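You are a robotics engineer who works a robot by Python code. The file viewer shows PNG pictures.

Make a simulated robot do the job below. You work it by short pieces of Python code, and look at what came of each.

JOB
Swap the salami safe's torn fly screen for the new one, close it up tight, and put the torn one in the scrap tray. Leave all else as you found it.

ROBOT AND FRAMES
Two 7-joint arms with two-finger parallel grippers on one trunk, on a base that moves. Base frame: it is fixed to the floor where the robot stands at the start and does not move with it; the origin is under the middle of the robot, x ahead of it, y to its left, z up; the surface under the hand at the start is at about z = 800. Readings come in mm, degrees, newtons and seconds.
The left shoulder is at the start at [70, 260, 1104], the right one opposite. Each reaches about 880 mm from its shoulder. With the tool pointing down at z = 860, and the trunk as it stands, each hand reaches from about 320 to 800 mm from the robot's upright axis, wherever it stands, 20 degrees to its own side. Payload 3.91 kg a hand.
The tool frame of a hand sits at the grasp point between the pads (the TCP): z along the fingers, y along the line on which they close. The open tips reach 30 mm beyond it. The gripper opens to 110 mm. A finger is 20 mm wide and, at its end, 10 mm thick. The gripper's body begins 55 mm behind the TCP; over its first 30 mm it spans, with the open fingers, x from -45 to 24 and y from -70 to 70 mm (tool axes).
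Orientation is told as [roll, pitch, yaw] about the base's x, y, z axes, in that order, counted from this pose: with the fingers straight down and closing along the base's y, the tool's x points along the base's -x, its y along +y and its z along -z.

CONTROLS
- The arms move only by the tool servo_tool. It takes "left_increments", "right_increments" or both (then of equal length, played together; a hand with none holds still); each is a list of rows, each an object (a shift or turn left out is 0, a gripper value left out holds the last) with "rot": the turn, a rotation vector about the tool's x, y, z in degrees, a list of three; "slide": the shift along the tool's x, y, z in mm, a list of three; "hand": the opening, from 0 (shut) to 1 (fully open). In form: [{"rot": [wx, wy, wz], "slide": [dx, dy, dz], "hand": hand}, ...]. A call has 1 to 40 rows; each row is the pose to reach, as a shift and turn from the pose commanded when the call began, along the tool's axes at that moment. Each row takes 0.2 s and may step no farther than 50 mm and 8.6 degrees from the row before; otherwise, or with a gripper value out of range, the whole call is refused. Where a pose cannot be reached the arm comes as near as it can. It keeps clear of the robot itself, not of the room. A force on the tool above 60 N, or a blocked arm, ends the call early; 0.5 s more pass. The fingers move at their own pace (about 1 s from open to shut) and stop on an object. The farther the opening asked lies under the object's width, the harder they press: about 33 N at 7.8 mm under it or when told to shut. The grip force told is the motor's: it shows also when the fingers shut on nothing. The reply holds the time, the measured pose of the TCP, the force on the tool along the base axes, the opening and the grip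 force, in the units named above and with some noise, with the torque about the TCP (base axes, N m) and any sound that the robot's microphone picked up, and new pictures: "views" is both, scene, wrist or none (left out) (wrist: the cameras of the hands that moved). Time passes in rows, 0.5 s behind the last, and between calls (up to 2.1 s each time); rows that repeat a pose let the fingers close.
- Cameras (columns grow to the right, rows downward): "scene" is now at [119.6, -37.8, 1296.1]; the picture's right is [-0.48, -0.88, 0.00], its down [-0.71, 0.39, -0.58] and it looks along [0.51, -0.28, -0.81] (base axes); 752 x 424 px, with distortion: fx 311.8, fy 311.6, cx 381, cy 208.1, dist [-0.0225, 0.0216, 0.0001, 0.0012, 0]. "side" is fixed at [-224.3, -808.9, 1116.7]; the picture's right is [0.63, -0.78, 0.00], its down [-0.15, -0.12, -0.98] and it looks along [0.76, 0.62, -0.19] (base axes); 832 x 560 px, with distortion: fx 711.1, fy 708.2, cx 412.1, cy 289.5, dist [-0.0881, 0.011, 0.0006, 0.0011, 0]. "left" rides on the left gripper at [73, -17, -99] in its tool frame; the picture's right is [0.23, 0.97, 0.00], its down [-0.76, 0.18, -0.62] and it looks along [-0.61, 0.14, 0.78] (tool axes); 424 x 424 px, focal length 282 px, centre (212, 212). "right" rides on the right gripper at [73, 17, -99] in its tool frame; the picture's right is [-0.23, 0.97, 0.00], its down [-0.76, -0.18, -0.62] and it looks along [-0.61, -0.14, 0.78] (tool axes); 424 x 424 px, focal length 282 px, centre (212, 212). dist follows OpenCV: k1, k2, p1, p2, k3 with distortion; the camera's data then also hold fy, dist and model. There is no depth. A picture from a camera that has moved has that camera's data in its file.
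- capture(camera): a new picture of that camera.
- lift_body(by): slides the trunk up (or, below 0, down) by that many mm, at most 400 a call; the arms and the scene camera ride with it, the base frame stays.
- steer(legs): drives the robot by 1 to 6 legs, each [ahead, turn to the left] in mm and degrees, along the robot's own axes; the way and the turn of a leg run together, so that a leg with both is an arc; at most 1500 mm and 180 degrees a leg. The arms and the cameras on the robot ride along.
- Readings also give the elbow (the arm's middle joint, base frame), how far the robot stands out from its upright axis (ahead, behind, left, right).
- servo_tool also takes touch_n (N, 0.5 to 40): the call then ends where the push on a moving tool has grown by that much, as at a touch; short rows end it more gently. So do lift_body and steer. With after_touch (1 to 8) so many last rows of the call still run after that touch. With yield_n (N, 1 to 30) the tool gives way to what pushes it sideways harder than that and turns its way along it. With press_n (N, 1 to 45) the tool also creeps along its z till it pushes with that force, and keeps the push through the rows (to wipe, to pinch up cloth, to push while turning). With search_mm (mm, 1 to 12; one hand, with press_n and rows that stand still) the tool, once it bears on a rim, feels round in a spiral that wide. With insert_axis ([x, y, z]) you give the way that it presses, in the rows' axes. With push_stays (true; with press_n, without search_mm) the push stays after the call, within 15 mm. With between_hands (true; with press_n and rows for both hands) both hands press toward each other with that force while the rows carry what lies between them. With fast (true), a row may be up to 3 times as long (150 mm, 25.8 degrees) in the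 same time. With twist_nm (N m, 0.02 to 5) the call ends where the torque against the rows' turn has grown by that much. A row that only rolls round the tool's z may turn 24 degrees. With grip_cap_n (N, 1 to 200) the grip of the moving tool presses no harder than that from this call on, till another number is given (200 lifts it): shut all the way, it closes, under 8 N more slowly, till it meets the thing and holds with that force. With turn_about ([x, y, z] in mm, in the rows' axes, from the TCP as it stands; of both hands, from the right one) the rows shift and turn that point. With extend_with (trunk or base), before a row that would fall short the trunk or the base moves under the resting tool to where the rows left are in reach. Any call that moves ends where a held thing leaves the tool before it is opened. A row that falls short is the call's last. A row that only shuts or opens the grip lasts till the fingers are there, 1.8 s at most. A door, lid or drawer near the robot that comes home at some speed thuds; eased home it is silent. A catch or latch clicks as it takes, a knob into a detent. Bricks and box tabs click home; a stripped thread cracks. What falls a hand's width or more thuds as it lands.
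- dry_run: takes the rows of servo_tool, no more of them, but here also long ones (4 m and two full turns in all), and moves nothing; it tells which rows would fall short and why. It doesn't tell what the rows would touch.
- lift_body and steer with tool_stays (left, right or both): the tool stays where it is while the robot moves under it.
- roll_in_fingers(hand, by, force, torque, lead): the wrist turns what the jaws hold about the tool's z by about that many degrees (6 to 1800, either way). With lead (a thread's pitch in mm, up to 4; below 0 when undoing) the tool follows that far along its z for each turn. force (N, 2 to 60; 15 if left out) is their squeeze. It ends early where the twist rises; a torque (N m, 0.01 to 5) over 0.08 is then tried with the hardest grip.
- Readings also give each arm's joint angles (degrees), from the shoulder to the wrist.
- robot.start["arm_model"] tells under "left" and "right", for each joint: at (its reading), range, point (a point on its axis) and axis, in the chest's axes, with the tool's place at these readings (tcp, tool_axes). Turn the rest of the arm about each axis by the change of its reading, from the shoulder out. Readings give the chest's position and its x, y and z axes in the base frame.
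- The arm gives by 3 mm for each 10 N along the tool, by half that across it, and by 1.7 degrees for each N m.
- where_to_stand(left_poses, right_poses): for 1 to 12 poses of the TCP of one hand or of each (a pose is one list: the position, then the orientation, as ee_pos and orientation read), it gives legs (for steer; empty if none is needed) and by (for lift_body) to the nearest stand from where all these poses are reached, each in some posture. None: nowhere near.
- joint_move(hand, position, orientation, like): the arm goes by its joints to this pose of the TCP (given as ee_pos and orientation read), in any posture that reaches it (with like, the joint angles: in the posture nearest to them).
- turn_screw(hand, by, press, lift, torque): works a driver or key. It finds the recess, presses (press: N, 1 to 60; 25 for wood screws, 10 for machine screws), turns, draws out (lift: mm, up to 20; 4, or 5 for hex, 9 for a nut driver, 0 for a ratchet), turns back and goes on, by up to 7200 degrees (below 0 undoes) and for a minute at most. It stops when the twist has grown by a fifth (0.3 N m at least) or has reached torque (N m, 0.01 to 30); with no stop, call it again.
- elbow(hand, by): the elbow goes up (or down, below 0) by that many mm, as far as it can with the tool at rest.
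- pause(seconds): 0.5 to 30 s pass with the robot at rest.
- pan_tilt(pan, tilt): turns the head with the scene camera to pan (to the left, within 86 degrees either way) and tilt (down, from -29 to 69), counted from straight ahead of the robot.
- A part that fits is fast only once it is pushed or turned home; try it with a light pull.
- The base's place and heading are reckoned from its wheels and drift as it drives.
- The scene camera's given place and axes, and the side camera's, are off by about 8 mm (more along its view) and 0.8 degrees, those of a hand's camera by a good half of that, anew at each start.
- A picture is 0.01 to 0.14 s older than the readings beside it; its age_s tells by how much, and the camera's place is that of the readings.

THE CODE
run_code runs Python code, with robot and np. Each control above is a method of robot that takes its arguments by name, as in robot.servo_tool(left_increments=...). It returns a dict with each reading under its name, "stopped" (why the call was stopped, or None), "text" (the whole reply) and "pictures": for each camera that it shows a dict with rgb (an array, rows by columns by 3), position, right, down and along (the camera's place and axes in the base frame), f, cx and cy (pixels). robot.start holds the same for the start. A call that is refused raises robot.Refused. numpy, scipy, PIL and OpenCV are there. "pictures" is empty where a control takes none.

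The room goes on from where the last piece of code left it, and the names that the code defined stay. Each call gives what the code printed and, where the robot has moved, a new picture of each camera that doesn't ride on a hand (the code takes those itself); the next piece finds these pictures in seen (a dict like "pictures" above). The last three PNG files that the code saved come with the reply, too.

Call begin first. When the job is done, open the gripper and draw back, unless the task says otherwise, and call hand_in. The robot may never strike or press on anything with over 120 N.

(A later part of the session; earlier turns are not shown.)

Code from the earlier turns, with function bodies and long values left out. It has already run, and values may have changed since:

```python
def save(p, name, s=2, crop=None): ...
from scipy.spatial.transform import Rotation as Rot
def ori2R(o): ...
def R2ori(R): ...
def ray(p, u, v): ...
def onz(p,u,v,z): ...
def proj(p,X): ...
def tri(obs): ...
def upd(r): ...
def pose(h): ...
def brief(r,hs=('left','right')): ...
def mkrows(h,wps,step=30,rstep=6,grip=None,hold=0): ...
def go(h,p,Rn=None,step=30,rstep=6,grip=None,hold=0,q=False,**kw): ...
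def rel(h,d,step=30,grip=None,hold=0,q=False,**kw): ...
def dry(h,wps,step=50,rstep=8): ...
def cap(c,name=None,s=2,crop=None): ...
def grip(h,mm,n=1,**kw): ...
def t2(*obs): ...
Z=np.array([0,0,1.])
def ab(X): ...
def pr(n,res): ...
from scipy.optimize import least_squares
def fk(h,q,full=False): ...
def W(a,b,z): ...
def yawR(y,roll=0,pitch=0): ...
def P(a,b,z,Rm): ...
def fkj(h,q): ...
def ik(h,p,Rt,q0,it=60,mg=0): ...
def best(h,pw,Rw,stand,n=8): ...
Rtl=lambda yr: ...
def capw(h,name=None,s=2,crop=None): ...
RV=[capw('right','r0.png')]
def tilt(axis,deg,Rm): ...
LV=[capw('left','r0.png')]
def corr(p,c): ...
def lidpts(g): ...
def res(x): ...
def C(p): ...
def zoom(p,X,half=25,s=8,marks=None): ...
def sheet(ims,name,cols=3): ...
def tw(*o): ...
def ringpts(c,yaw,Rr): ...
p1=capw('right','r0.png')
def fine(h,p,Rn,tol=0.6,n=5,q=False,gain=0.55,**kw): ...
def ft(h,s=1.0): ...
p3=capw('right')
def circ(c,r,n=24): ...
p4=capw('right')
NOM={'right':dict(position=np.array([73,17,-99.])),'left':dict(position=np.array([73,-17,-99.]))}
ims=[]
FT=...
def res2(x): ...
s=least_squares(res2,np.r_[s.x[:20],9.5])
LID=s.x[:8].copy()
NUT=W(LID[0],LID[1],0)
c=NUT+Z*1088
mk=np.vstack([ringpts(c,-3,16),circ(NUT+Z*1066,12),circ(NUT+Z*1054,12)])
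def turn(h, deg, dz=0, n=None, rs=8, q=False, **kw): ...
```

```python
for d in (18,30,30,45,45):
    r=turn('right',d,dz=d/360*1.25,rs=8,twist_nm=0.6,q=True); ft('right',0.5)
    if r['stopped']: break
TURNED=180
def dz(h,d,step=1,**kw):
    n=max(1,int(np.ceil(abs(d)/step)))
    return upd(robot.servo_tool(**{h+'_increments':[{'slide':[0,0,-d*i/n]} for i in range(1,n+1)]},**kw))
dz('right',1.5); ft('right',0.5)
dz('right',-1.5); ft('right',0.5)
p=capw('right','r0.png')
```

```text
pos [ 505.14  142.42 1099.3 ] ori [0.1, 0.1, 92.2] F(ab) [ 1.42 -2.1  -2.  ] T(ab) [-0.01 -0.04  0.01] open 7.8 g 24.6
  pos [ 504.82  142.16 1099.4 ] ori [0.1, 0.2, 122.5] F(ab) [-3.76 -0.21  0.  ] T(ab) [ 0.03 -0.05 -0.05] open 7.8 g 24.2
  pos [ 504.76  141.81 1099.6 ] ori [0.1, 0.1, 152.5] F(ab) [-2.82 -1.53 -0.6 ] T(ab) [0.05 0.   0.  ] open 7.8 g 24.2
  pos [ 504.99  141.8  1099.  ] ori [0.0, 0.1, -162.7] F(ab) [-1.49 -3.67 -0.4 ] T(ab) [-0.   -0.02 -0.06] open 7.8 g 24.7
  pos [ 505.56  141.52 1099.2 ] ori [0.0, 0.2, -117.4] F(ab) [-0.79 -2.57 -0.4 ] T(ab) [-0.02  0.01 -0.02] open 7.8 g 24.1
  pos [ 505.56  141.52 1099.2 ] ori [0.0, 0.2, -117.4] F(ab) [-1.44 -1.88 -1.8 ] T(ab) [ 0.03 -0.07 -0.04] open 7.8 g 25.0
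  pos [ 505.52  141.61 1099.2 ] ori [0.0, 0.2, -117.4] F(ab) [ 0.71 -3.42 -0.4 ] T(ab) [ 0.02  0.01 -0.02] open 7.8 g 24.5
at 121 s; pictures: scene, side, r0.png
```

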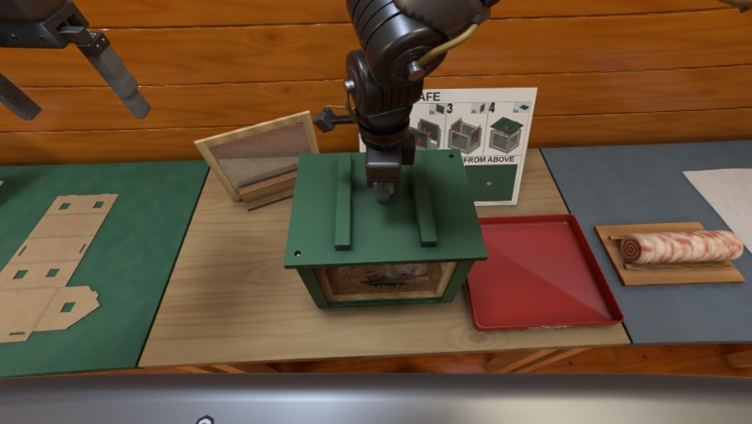

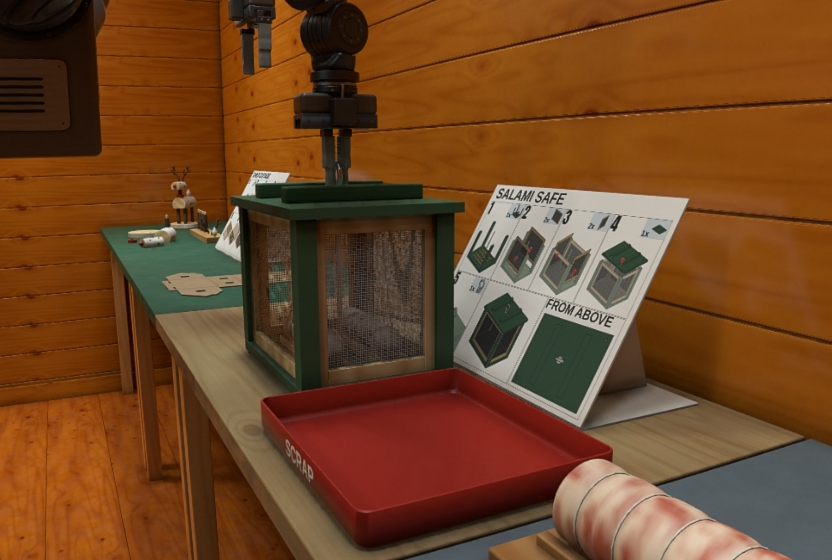

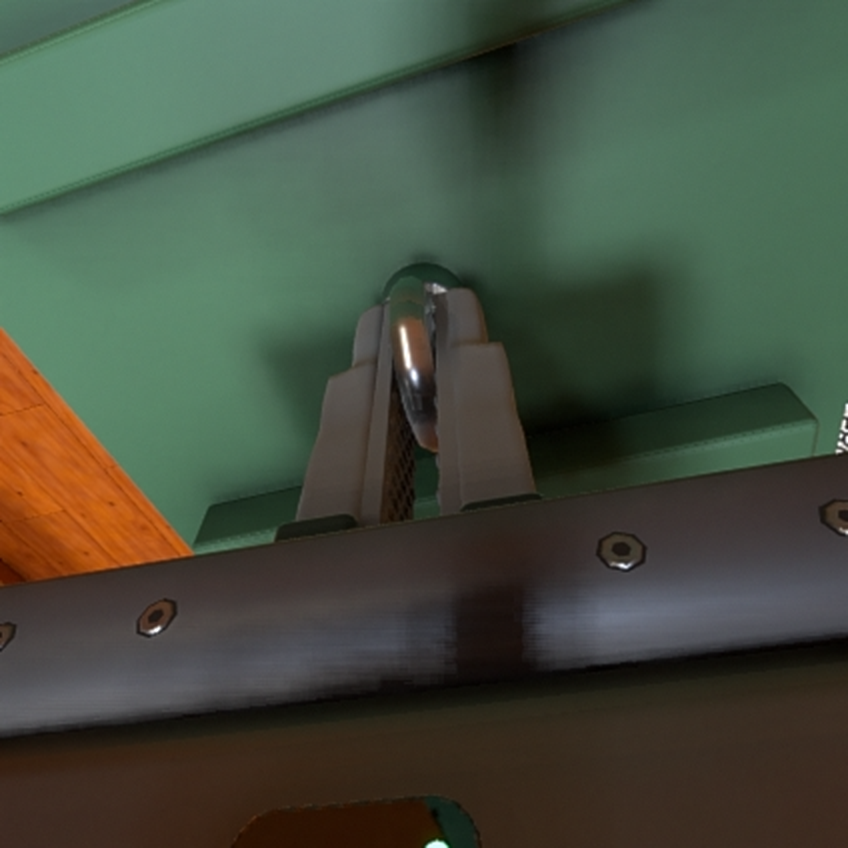

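```python
def pulltest(h='right',d=3):
    z0=pose(h)[0][2]
    dz(h,d); r=upd(robot.pause(seconds=0.7)); z1=pose(h)[0][2]; f=r[h+'_ft_force'][2]
    print(f'   pull: z {z0} -> {z1}, Fz {f}')
    return z1-z0,f
def stroke(zg):
    global TURNED
    upd(robot.servo_tool(right_increments=[{'hand':54/110}]))
    turn('right',-180,rs=20,q=True)
    fine('right',NUT+Z*zg,yawR(62.4),q=True)
    upd(robot.servo_tool(right_increments=[{'hand':14/110}]))
    upd(robot.servo_tool(right_increments=[{'hand':0}]))
    ft('right',0.5)
    r=turn('right',180,dz=1.0,rs=12,twist_nm=0.5,q=True); TURNED+=180
    ft('right',0.5)
    return r
m,f=pulltest()
if m<1.5:
    dz('right',-3)
    for k in range(2):
        r=stroke(1099.5+0.6*TURNED/180)
        m,f=pulltest(); print(TURNED)
        if m>1.5 or r['stopped']: break
        dz('right',-3)
p=capw('right','r0.png')
```

```text
pull: z 1099.2 -> 1099.2, Fz -7.6
  pos [ 504.51  142.58 1100.3 ] ori [0.1, 0.0, 62.5] F(ab) [0.84 1.27 1.5 ] T(ab) [0.28 0.08 0.04] open 7.7 g 32.9
  pos [ 506.37  141.67 1100.9 ] ori [0.0, 0.0, -117.3] F(ab) [ 3.1  -2.86  1.5 ] T(ab) [0.27 0.06 0.01] open 7.7 g 33.3
   pull: z 1100.9 -> 1100.9, Fz -7.6
360
  pos [ 505.61  141.87 1101.1 ] ori [0.1, 0.0, 62.1] F(ab) [ 1.78 -0.27  0.  ] T(ab) [-0.05 -0.13  0.02] open 7.7 g 32.7
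  pos [ 505.77  142.72 1101.6 ] ori [0.0, 0.0, -117.3] F(ab) [3.23 1.84 0.5 ] T(ab) [ 0.04 -0.06 -0.06] open 7.7 g 32.8
   pull: z 1101.6 -> 1101.6, Fz -8.3
540
at 151 s; pictures: scene, side, r0.png
```

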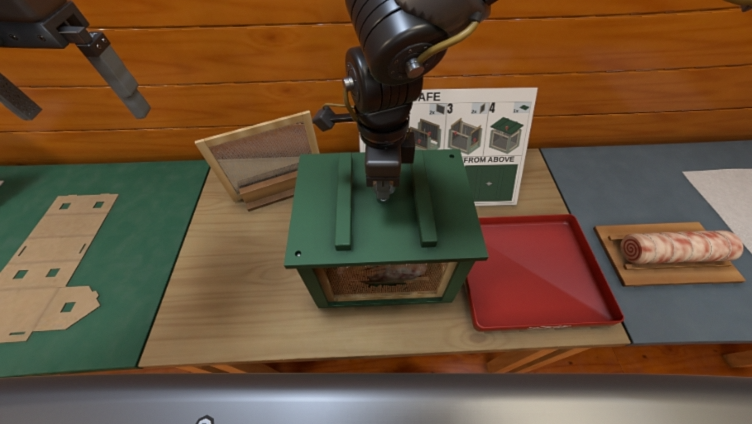

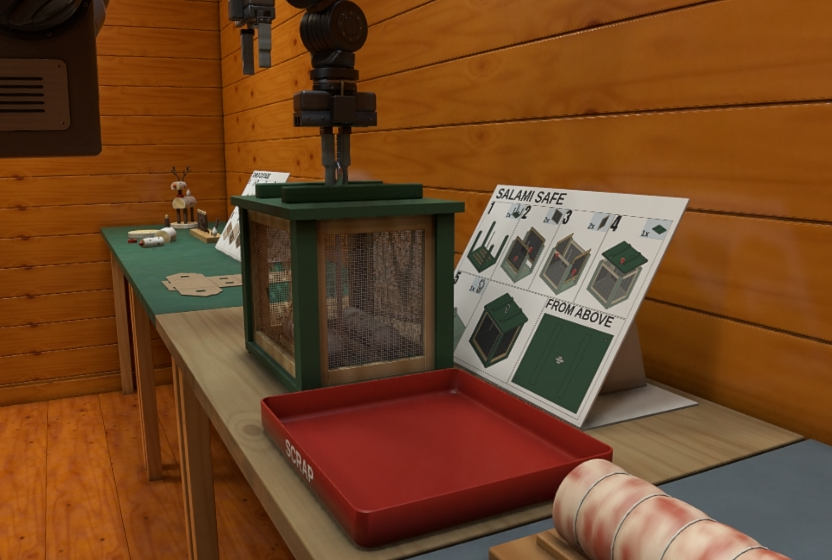

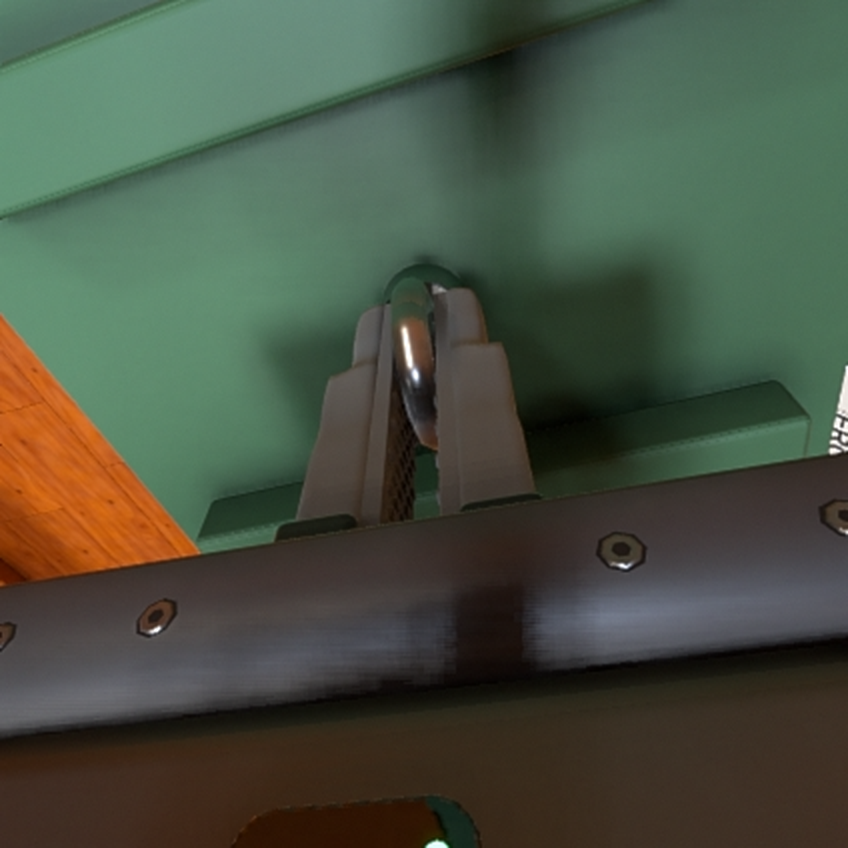

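```python
for k in range(5):
    r=stroke(1099.5+0.6*TURNED/180)
    m,f=pulltest(); print(TURNED)
    if m>1.5 or r['stopped']: break
    dz('right',-3)
p=capw('right','r0.png')
```

```text
pos [ 506.17  140.92 1102.2 ] ori [0.0, -0.3, 62.6] F(ab) [-0.91 -0.65 -0.1 ] T(ab) [-0.02  0.05 -0.02] open 7.7 g 33.2
  pos [ 506.12  142.22 1102.8 ] ori [0.0, 0.0, -117.4] F(ab) [1.67 2.1  2.5 ] T(ab) [-0.17 -0.11  0.03] open 7.7 g 33.4
   pull: z 1102.8 -> 1102.9, Fz -9.1
720
  pos [ 505.07  143.28 1100.6 ] ori [0.0, -0.1, 62.2] F(ab) [ 0.31 -0.19 -0.3 ] T(ab) [0.01 0.02 0.02] open 7.6 g 32.8
  pos [ 505.34  141.75 1101.  ] ori [0.0, -0.1, -117.7] F(ab) [-0.79 -2.8   0.6 ] T(ab) [ 0.03  0.04 -0.01] open 7.6 g 32.7
   pull: z 1101.0 -> 1101.0, Fz -7.6
900
  pos [ 505.13  142.2  1102.2 ] ori [0.1, 0.0, 62.7] F(ab) [-2.64 -0.02  0.  ] T(ab) [-0.    0.08  0.01] open 7.7 g 33.0
  pos [ 506.69  142.16 1102.9 ] ori [0.0, 0.0, -117.2] F(ab) [-1.48 -0.14  1.  ] T(ab) [-0.02 -0.01  0.02] open 7.7 g 33.4
   pull: z 1102.9 -> 1102.9, Fz -9.9
1080
  pos [ 505.88  141.78 1102.7 ] ori [-0.2, 0.1, 62.7] F(ab) [-0.22  0.01 -0.2 ] T(ab) [-0.02  0.16  0.03] open 7.8 g 32.8
  pos [ 505.67  140.8  1104.2 ] ori [0.1, 0.0, -117.4] F(ab) [ 1.01 -2.4  -0.2 ] T(ab) [-0.01  0.02 -0.04] open 7.8 g 32.8
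   pull: z 1104.2 -> 1104.2, Fz -8.9
1260
  pos [ 506.29  143.73 1103.4 ] ori [0.1, 0.0, 62.5] F(ab) [-0.74 -0.79  0.  ] T(ab) [-0.03 -0.01  0.  ] open 7.7 g 33.3
  pos [ 505.77  142.72 1103.4 ] ori [0.0, -0.1, -117.5] F(ab) [-0.36 -0.17  0.1 ] T(ab) [-0.03 -0.01  0.03] open 7.7 g 33.0
   pull: z 1103.4 -> 1103.5, Fz -8.7
1440
at 221 s; pictures: scene, side, r0.png
```

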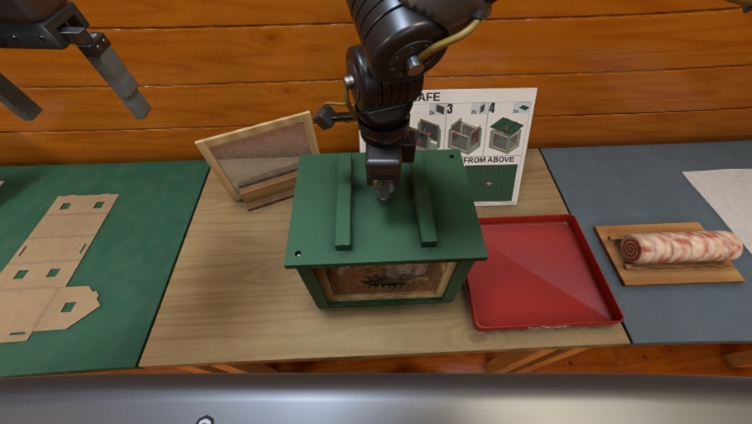

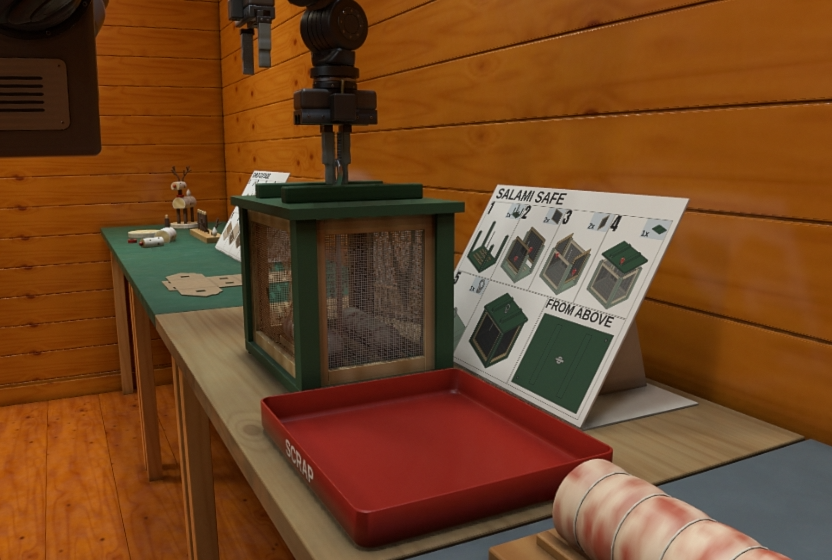

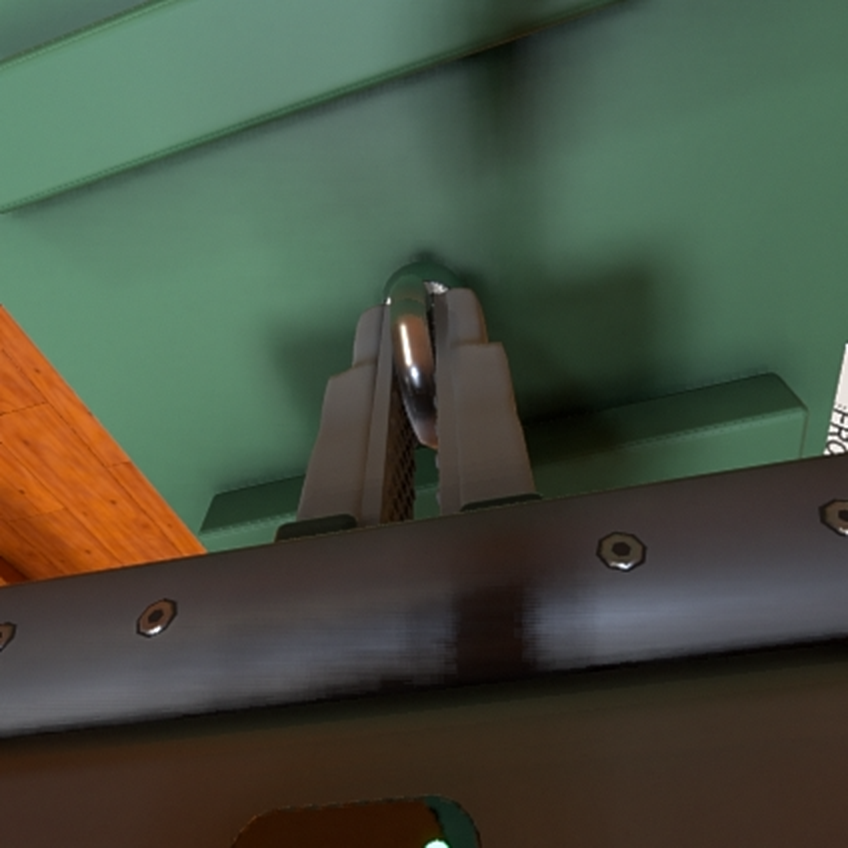

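```python
for k in range(6):
    r=stroke(1099.5+0.56*TURNED/180)
    m,f=pulltest(); print(TURNED)
    if m>1.5 or r['stopped']: break
    dz('right',-3)
p=capw('right','r0.png')
```

```text
pos [ 506.01  141.73 1105.2 ] ori [0.1, 0.0, 62.6] F(ab) [-0.94 -0.11  0.3 ] T(ab) [0.01 0.   0.  ] open 7.4 g 32.7
  pos [ 505.19  142.78 1105.4 ] ori [0.0, 0.1, -117.3] F(ab) [-0.74  2.3  -0.2 ] T(ab) [-0.01 -0.04  0.02] open 7.4 g 32.7
   pull: z 1105.4 -> 1105.4, Fz -6.5
1620
  pos [ 506.75  142.51 1104.3 ] ori [0.0, 0.3, 62.0] F(ab) [1.26 0.14 0.4 ] T(ab) [-0.02 -0.02  0.  ] open 7.7 g 33.1
  pos [ 506.14  143.11 1105.3 ] ori [0.0, -0.1, -117.8] F(ab) [ 1.36 -2.68  0.1 ] T(ab) [ 0.49 -0.03  0.02] open 7.7 g 33.3
   pull: z 1105.3 -> 1105.3, Fz -8.6
1800
  pos [ 506.33  141.77 1105.5 ] ori [-0.1, 0.1, 62.5] F(ab) [-1.09 -0.51  0.1 ] T(ab) [-0.01 -0.   -0.01] open 7.7 g 33.0
  pos [ 506.35  142.66 1104.6 ] ori [-0.1, 0.1, -117.6] F(ab) [-0.07  0.63  0.7 ] T(ab) [ 0.01 -0.03 -0.02] open 7.7 g 33.3
   pull: z 1104.6 -> 1110.4, Fz -0.4
1980
at 263 s; pictures: scene, side, r0.png
```

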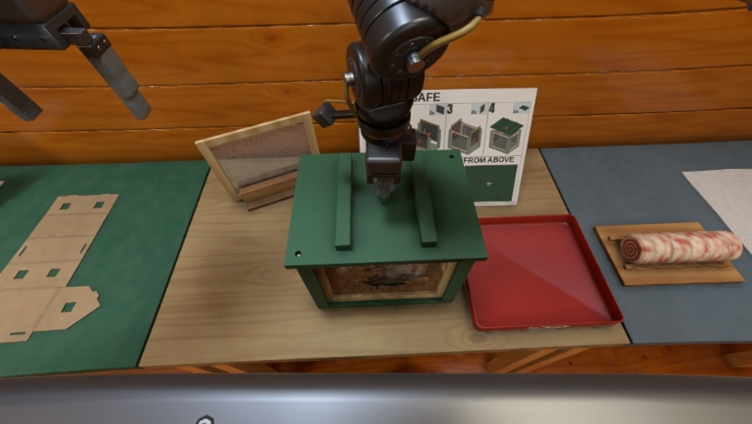

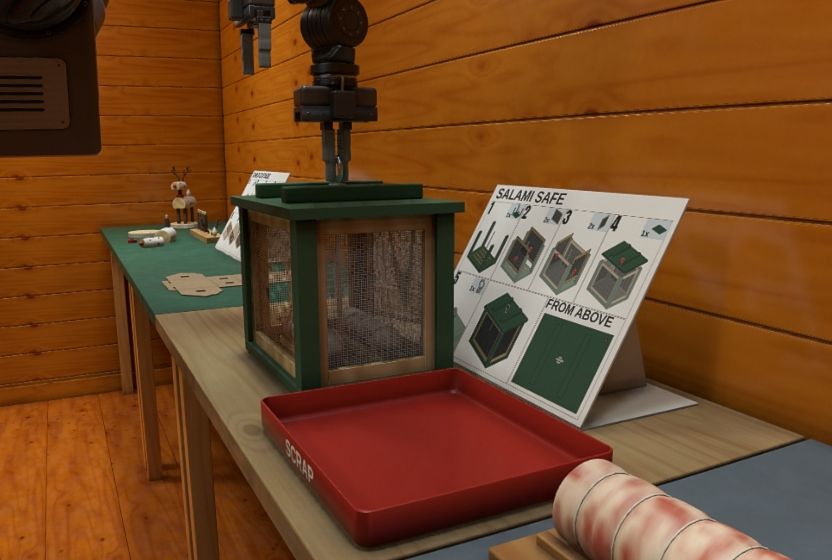

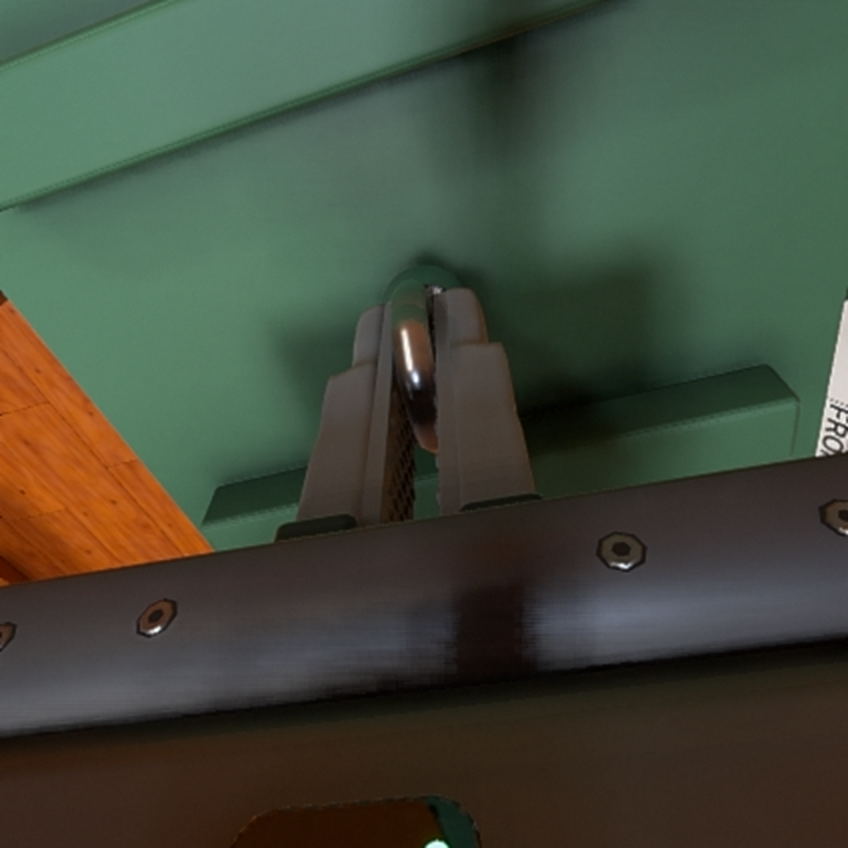

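```python
NUTREF=p; NUT_OFF_Z=1104.6
dz('right',40,step=5); ft('right',0.5)
n1=capw('right','r0.png')
go('right',NUT+Z*1150,yawR(-205),q=True); go('right',NUT+Z*1150,yawR(-298),q=True); ft('right',0.5)
n2=capw('right','r1.png')
d=cap('side','s.png',6,(290,110,400,210))
```

```text
pos [ 505.24  142.91 1146.9 ] ori [0.0, 0.0, -117.6] F(ab) [-0.27 -0.13 -1.2 ] T(ab) [-0.01  0.02  0.03] open 7.7 g 32.7
  pos [ 506.58  141.22 1148.2 ] ori [-0.2, -0.1, 62.0] F(ab) [ 0.44 -0.24 -1.  ] T(ab) [ 0.04 -0.   -0.01] open 7.7 g 33.1
at 273 s; pictures: scene, side, r0.png, r1.png, s.png
```

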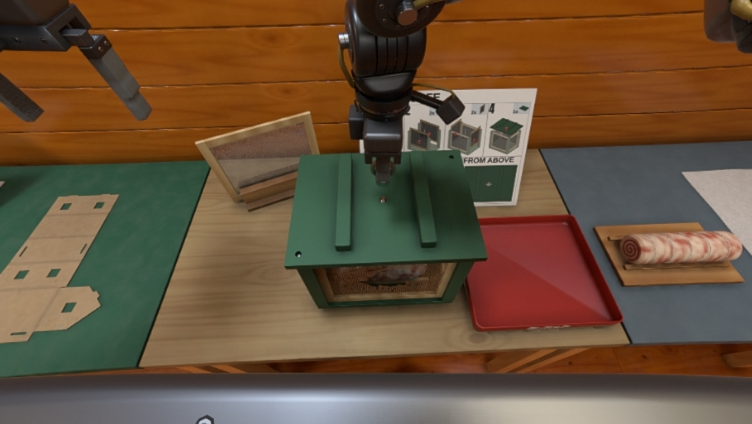

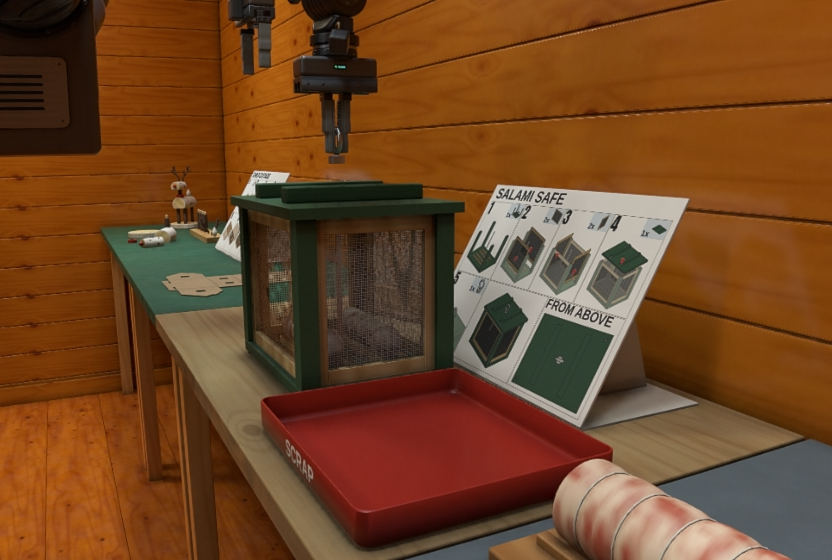

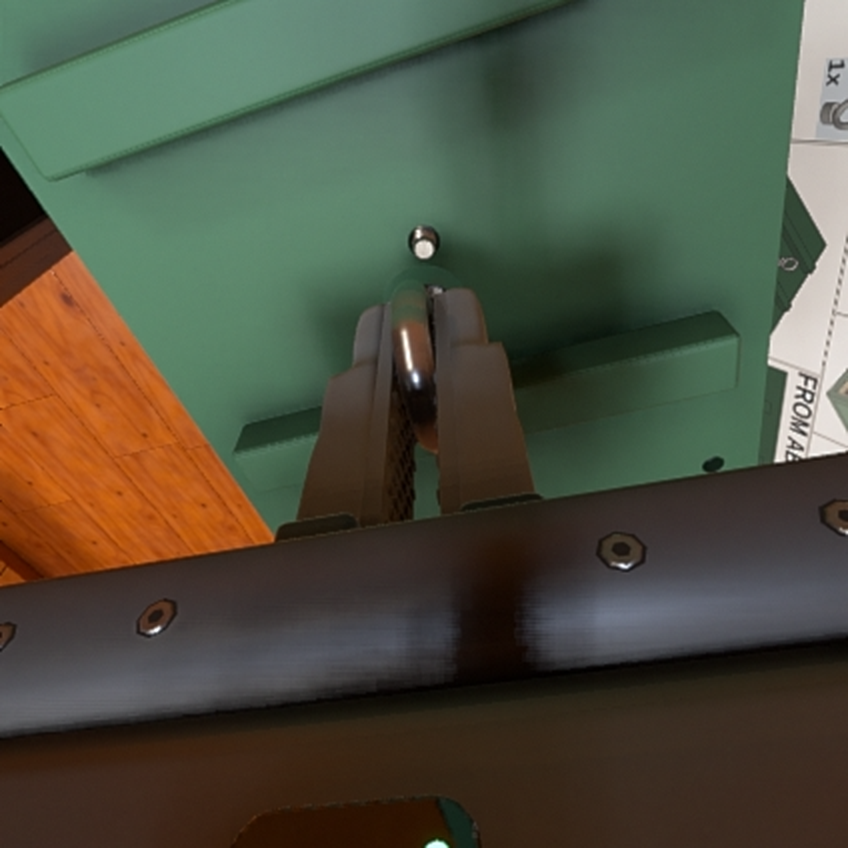

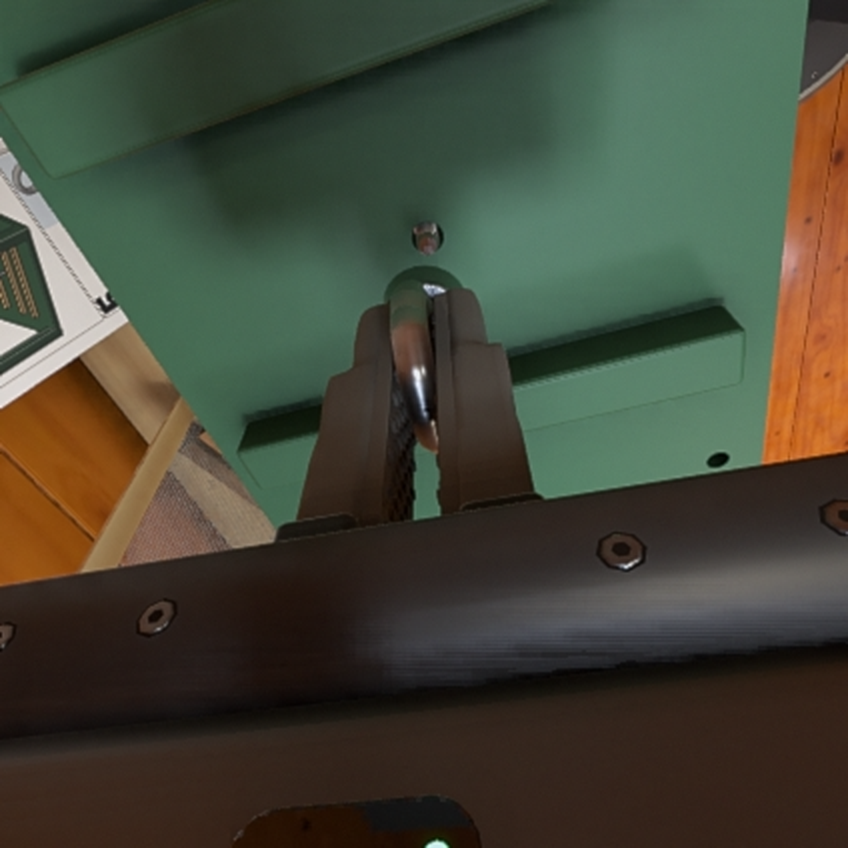

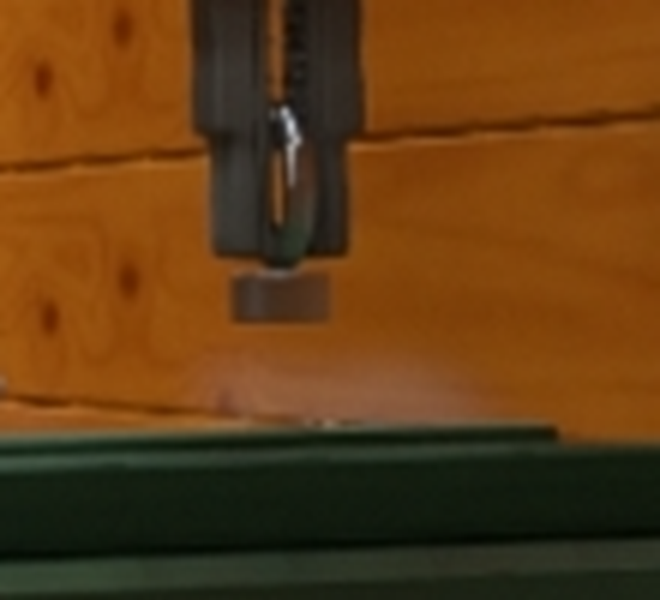

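```python
print('rod top',tw((n1,424,247),(n2,428,243)))
go('right',W(480,-60,1200),yawR(62),q=True)
go('right',W(470,-330,1200),yawR(62),q=True); ft('right',0.5)
t1=capw('right','r0.png')
go('right',W(470,-200,1200),yawR(152),q=True)
go('right',W(560,-100,1200),yawR(242),q=True); ft('right',0.5)
t2_=capw('right','r1.png')
```

```text
rod top (array([ 505.36,  141.42, 1061.99]), [0.5, 0.5])
  pos [ 469.71 -328.91 1198.9 ] ori [-0.2, -0.1, 62.0] F(ab) [-0.68 -0.21 -0.6 ] T(ab) [-0.01  0.    0.02] open 7.7 g 32.9
  pos [ 557.94  -97.65 1198.3 ] ori [0.2, -0.2, -118.0] F(ab) [ 0.1   0.49 -0.6 ] T(ab) [ 0.02 -0.01 -0.03] open 7.7 g 33.0
at 286 s; pictures: scene, side, r0.png, r1.png
```

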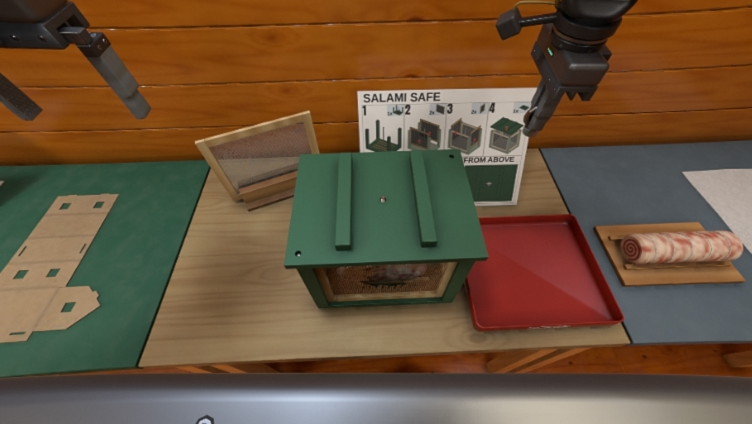

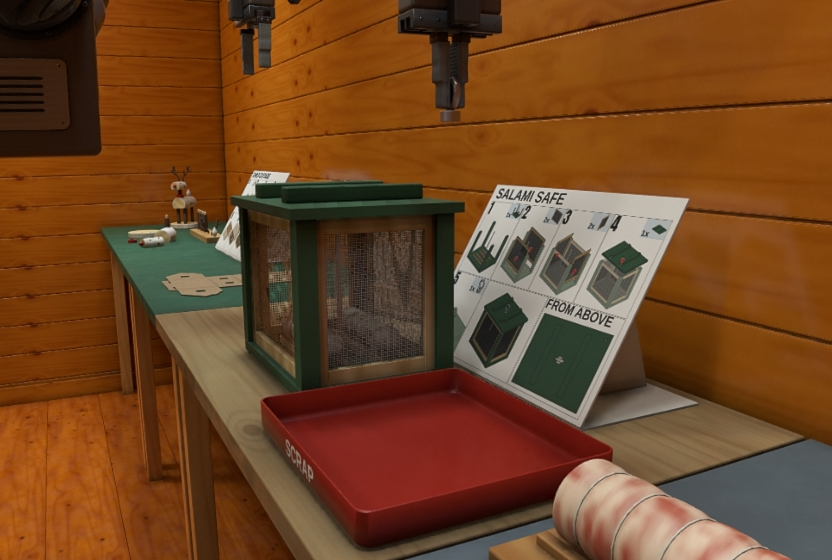

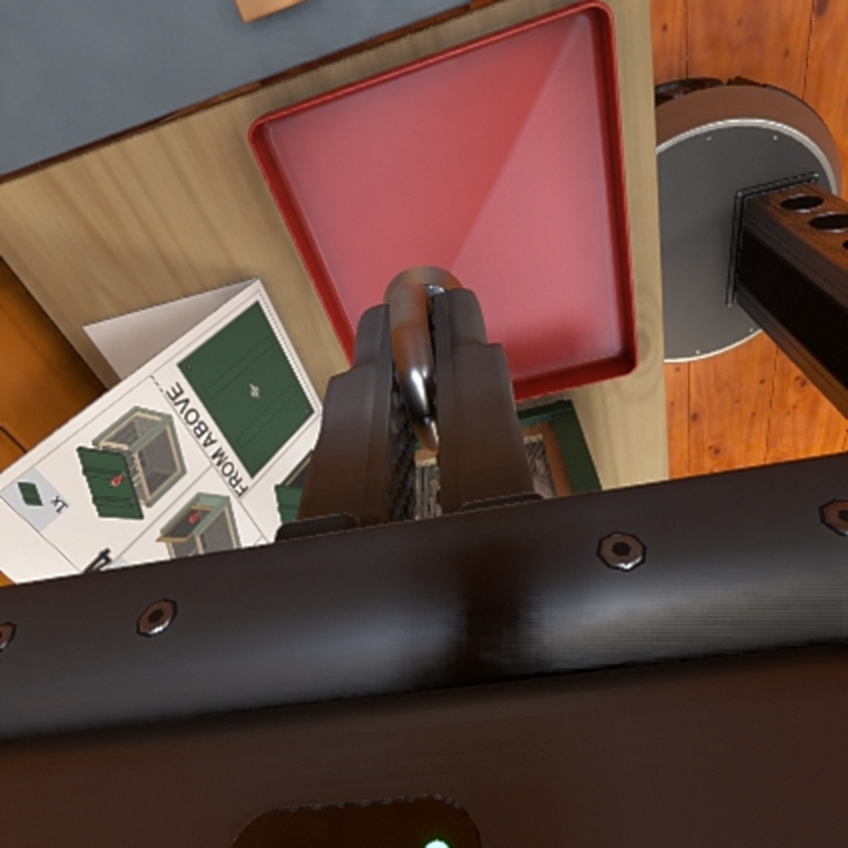

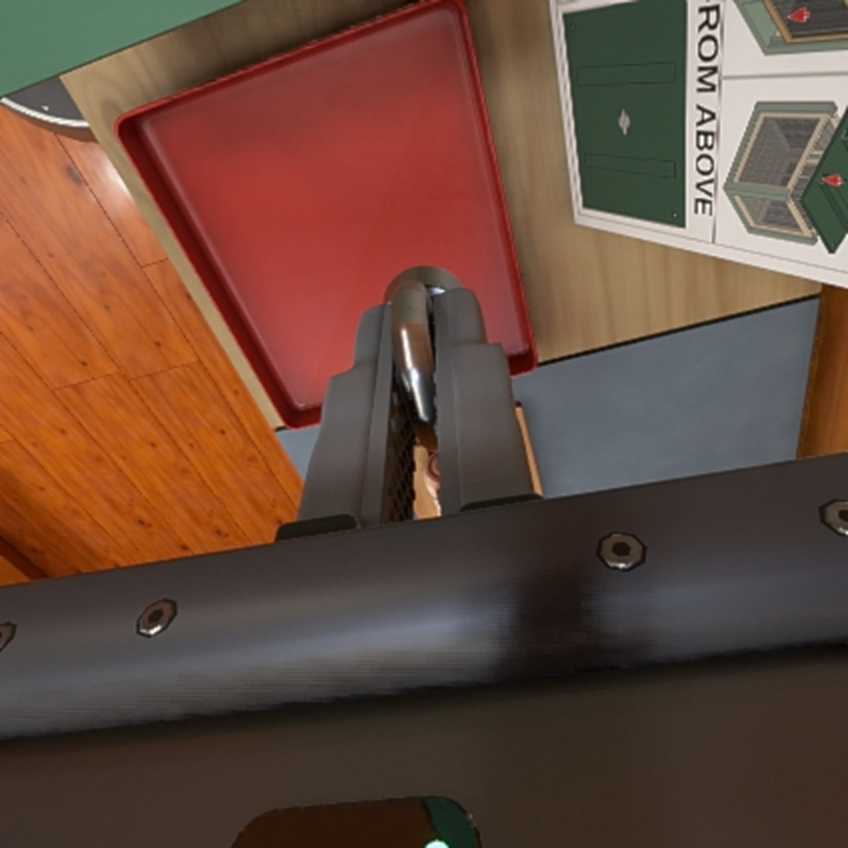

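```python
print('card BR',tw((t1,258,278),(t2_,575,224)))
print('tray BR rim',tw((t1,248,126),(t2_,538,368)))
print('tray FR rim',tw((t1,609,2),(t2_,290,429)))
print('tray FL rim',tw((t1,637,371),(t2_,114,121)))
def oz(p,u,v,z): return ab(onz(C(p),u/2,v/2,z))
for z in (800,810,820):
    print(z,'tableR',oz(t1,0,183,z),oz(t1,460,14,z),oz(t2_,540,360,z),oz(t2_,818,294,z),'front',oz(t1,652,20,z),oz(t1,668,470,z),oz(t2_,60,77,z),oz(t2_,275,428,z))
for z in (850,):
    print('rim',oz(t1,253,120,z),oz(t1,590,1,z),oz(t1,614,15,z),oz(t1,637,362,z),oz(t1,628,376,z),oz(t1,516,403,z),oz(t1,248,135,z),oz(t1,347,362,z))
    print('rim',oz(t2_,122,115,z),oz(t2_,410,3,z),oz(t2_,466,5,z),oz(t2_,538,360,z))
dry('right',[(W(520,-200,1200),yawR(152)),(W(640,-300,1150),yawR(65)),(W(640,-300,860),yawR(65))])
```

```text
card BR (array([ 658.69, -229.44,  808.26]), [1.0, 1.0])
tray BR rim (array([ 602.14, -349.53,  833.15]), [0.6, 0.6])
tray FR rim (array([ 339.85, -350.58,  836.66]), [0.5, 0.5])
tray FL rim (array([336.4 , -48.46, 833.53]), [0.6, 0.6])
800 tableR [ 834.4  -364.66  800.  ] [ 433.22 -369.07  800.  ] [ 607.97 -363.57  800.  ] [ 873.79 -363.69  800.  ] front [ 301.93 -327.46  800.  ] [299.1  133.63 800.  ] [298.51 -12.97 800.  ] [ 305.72 -370.17  800.  ]
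810 tableR [ 826.64 -365.35  810.  ] [ 433.53 -369.67  810.  ] [ 607.38 -356.85  810.  ] [ 867.85 -356.96  810.  ] front [ 304.87 -328.89  810.  ] [302.1  122.92 810.  ] [304.15 -13.3  810.  ] [ 311.22 -363.31  810.  ]
820 tableR [ 818.88 -366.04  820.  ] [ 433.83 -370.27  820.  ] [ 606.8  -350.12  820.  ] [ 861.91 -350.24  820.  ] front [ 307.81 -330.33  820.  ] [305.1  112.22 820.  ] [309.8  -13.64 820.  ] [ 316.72 -356.46  820.  ]
rim [ 590.73 -353.64  850.  ] [ 353.99 -355.66  850.  ] [ 339.94 -344.1   850.  ] [339.27 -70.78 850.  ] [348.27 -57.05 850.  ] [456.23 -54.6  850.  ] [ 598.67 -345.84  850.  ] [ 599.52 -145.16  850.  ]
rim [353.38 -46.25 850.  ] [566.69 -41.94 850.  ] [600.61 -52.78 850.  ] [ 603.25 -329.44  850.  ]
every row is in reach
at 286 s; pictures: scene, side
```

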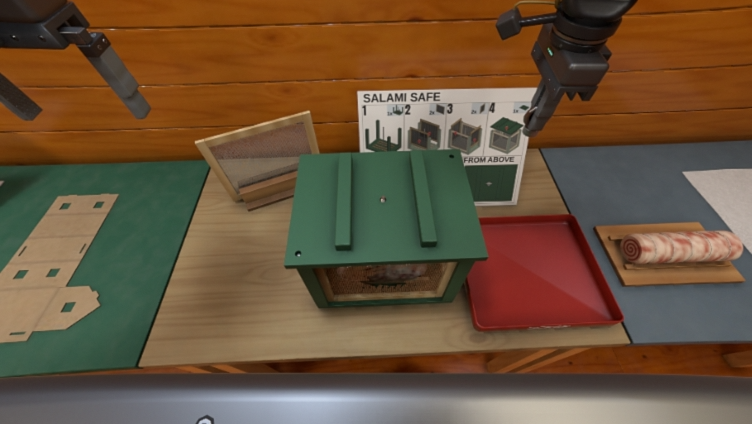

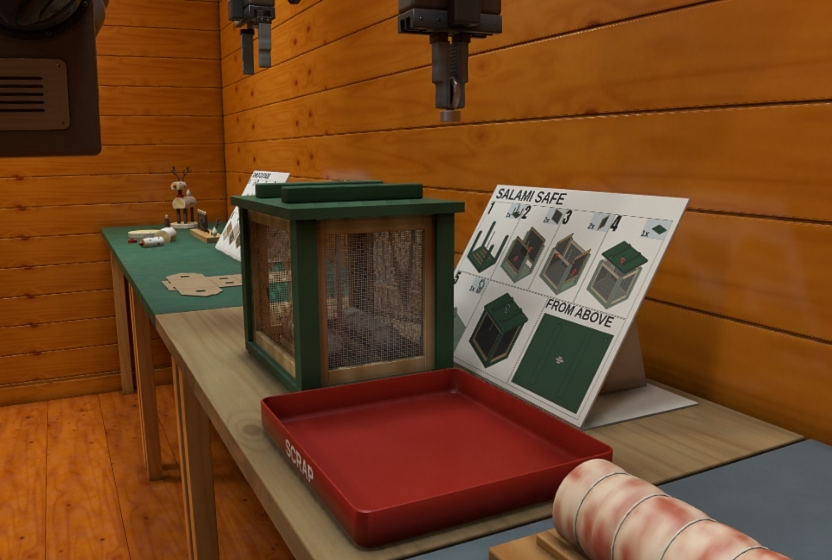

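```python
go('right',W(520,-200,1200),yawR(152),q=True)
go('right',W(630,-305,1150),yawR(65),q=True)
go('right',W(650,-305,900),yawR(65),q=True)
fine('right',W(650,-305,862),yawR(65))
r=dz('right',-25,step=1,touch_n=2.5); brief(r,('right',)); ft('right')
k1=capw('right','r0.png')
```

```text
t=298.0 stopped=None
 right: p=[460.0, -550.3, 862.4] o=[-0.1, 0.2, 65.1] F=[-0.2, 0.2, -0.8] T=[-0.03, 0.0, 0.04] open=7.7 grip=32.9 q=[82.8, 32.8, -124.7, 51.3, -54.7, 17.7, 23.9]
  >> right joints allow a turn about the tool's z of: [180.0, -210.0]
  ab [ 649.47 -304.34  862.4 ]
t=302.5 stopped=stopped in row 20 (right hand): the force on the tool changed by as much as was asked; the commanded pose now lies on the row's line, as far along as the tool got
 right: p=[460.8, -550.4, 844.4] o=[0.0, 0.1, 65.1] F=[0.1, 0.6, 0.4] T=[0.02, -0.01, 0.0] open=7.7 grip=33.3 q=[80.5, 31.4, -124.9, 47.9, -53.4, 18.5, 23.3]
  >> right joints allow a turn about the tool's z of: [180.0, -210.0] | stopped in row 20 (right hand): the force on the tool changed by as much as was asked; the commanded pose now lies on the row's line, as far along as the tool got
  pos [ 650.24 -304.09  844.5 ] ori [0.0, 0.1, 65.1] F(ab) [-0.85  0.16  1.4 ] T(ab) [ 0.03 -0.02 -0.01] open 7.7 g 32.7
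at 303 s; pictures: scene, side, r0.png
```

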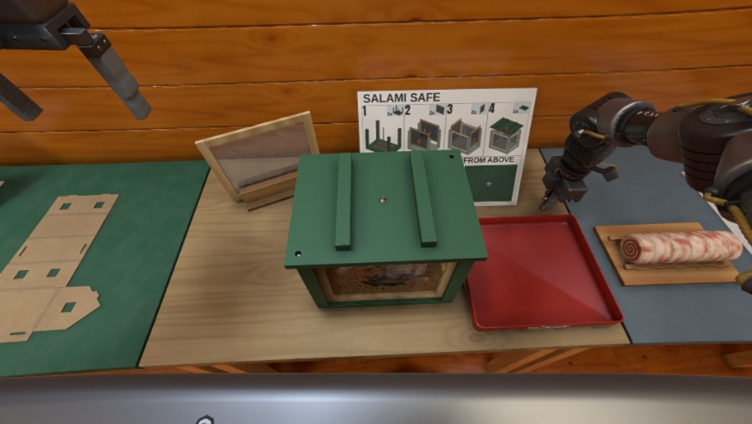

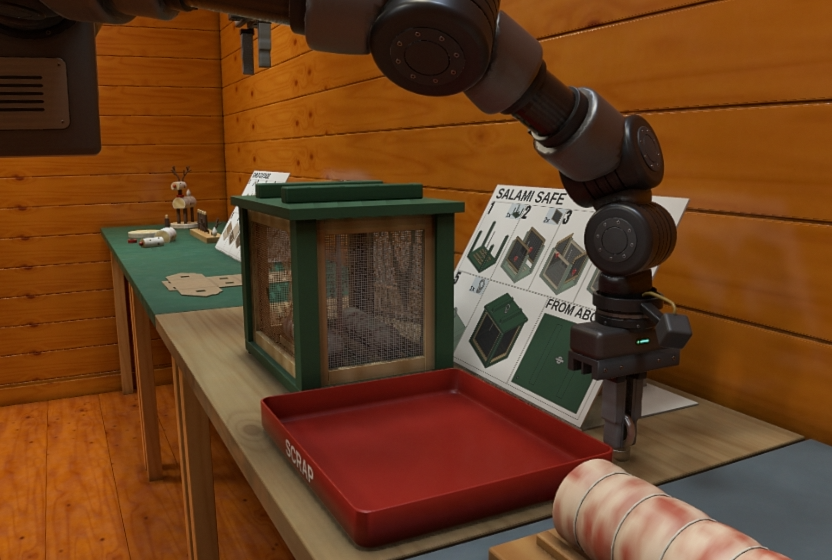

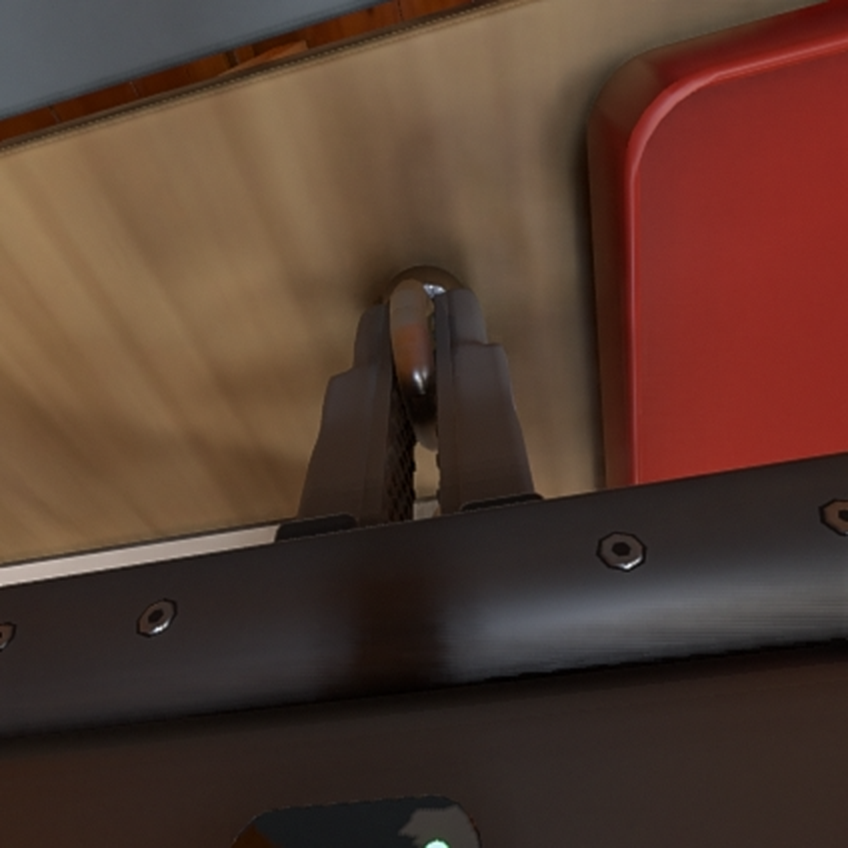

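```python
NUTPARK=pose('right')
upd(robot.servo_tool(right_increments=[{'hand':x/110} for x in (6,8,10,12,16,22,30,36)]))
k2=capw('right','r0.png')
dz('right',80,step=8)
go('right',W(600,-305,1150),yawR(65),q=True)
go('right',W(450,-220,1250),yawR(65),q=True)
YL=-205+LID[3]
BAT=W(LID[0]-0.66,LID[1]+66.3,0)
go('left',BAT+Z*1200,yawR(YL),grip=50/110,q=True)
fine('left',BAT+Z*1135,yawR(YL))
b1=capw('left','r1.png')
```

```text
t=318.4 stopped=None
 left: p=[546.7, -25.5, 1134.8] o=[0.1, 0.1, 155.7] F=[-0.2, -0.1, -0.3] T=[0.02, 0.03, 0.02] open=50.7 grip=0.1 q=[122.7, 7.3, -115.1, 113.1, -58.6, 22.1, 17.4]
  >> left joints allow a turn about the tool's z of: [190.0, -150.0]
  ab [ 506.26  207.93 1134.8 ]
at 318 s; pictures: scene, side, r0.png, r1.png
```

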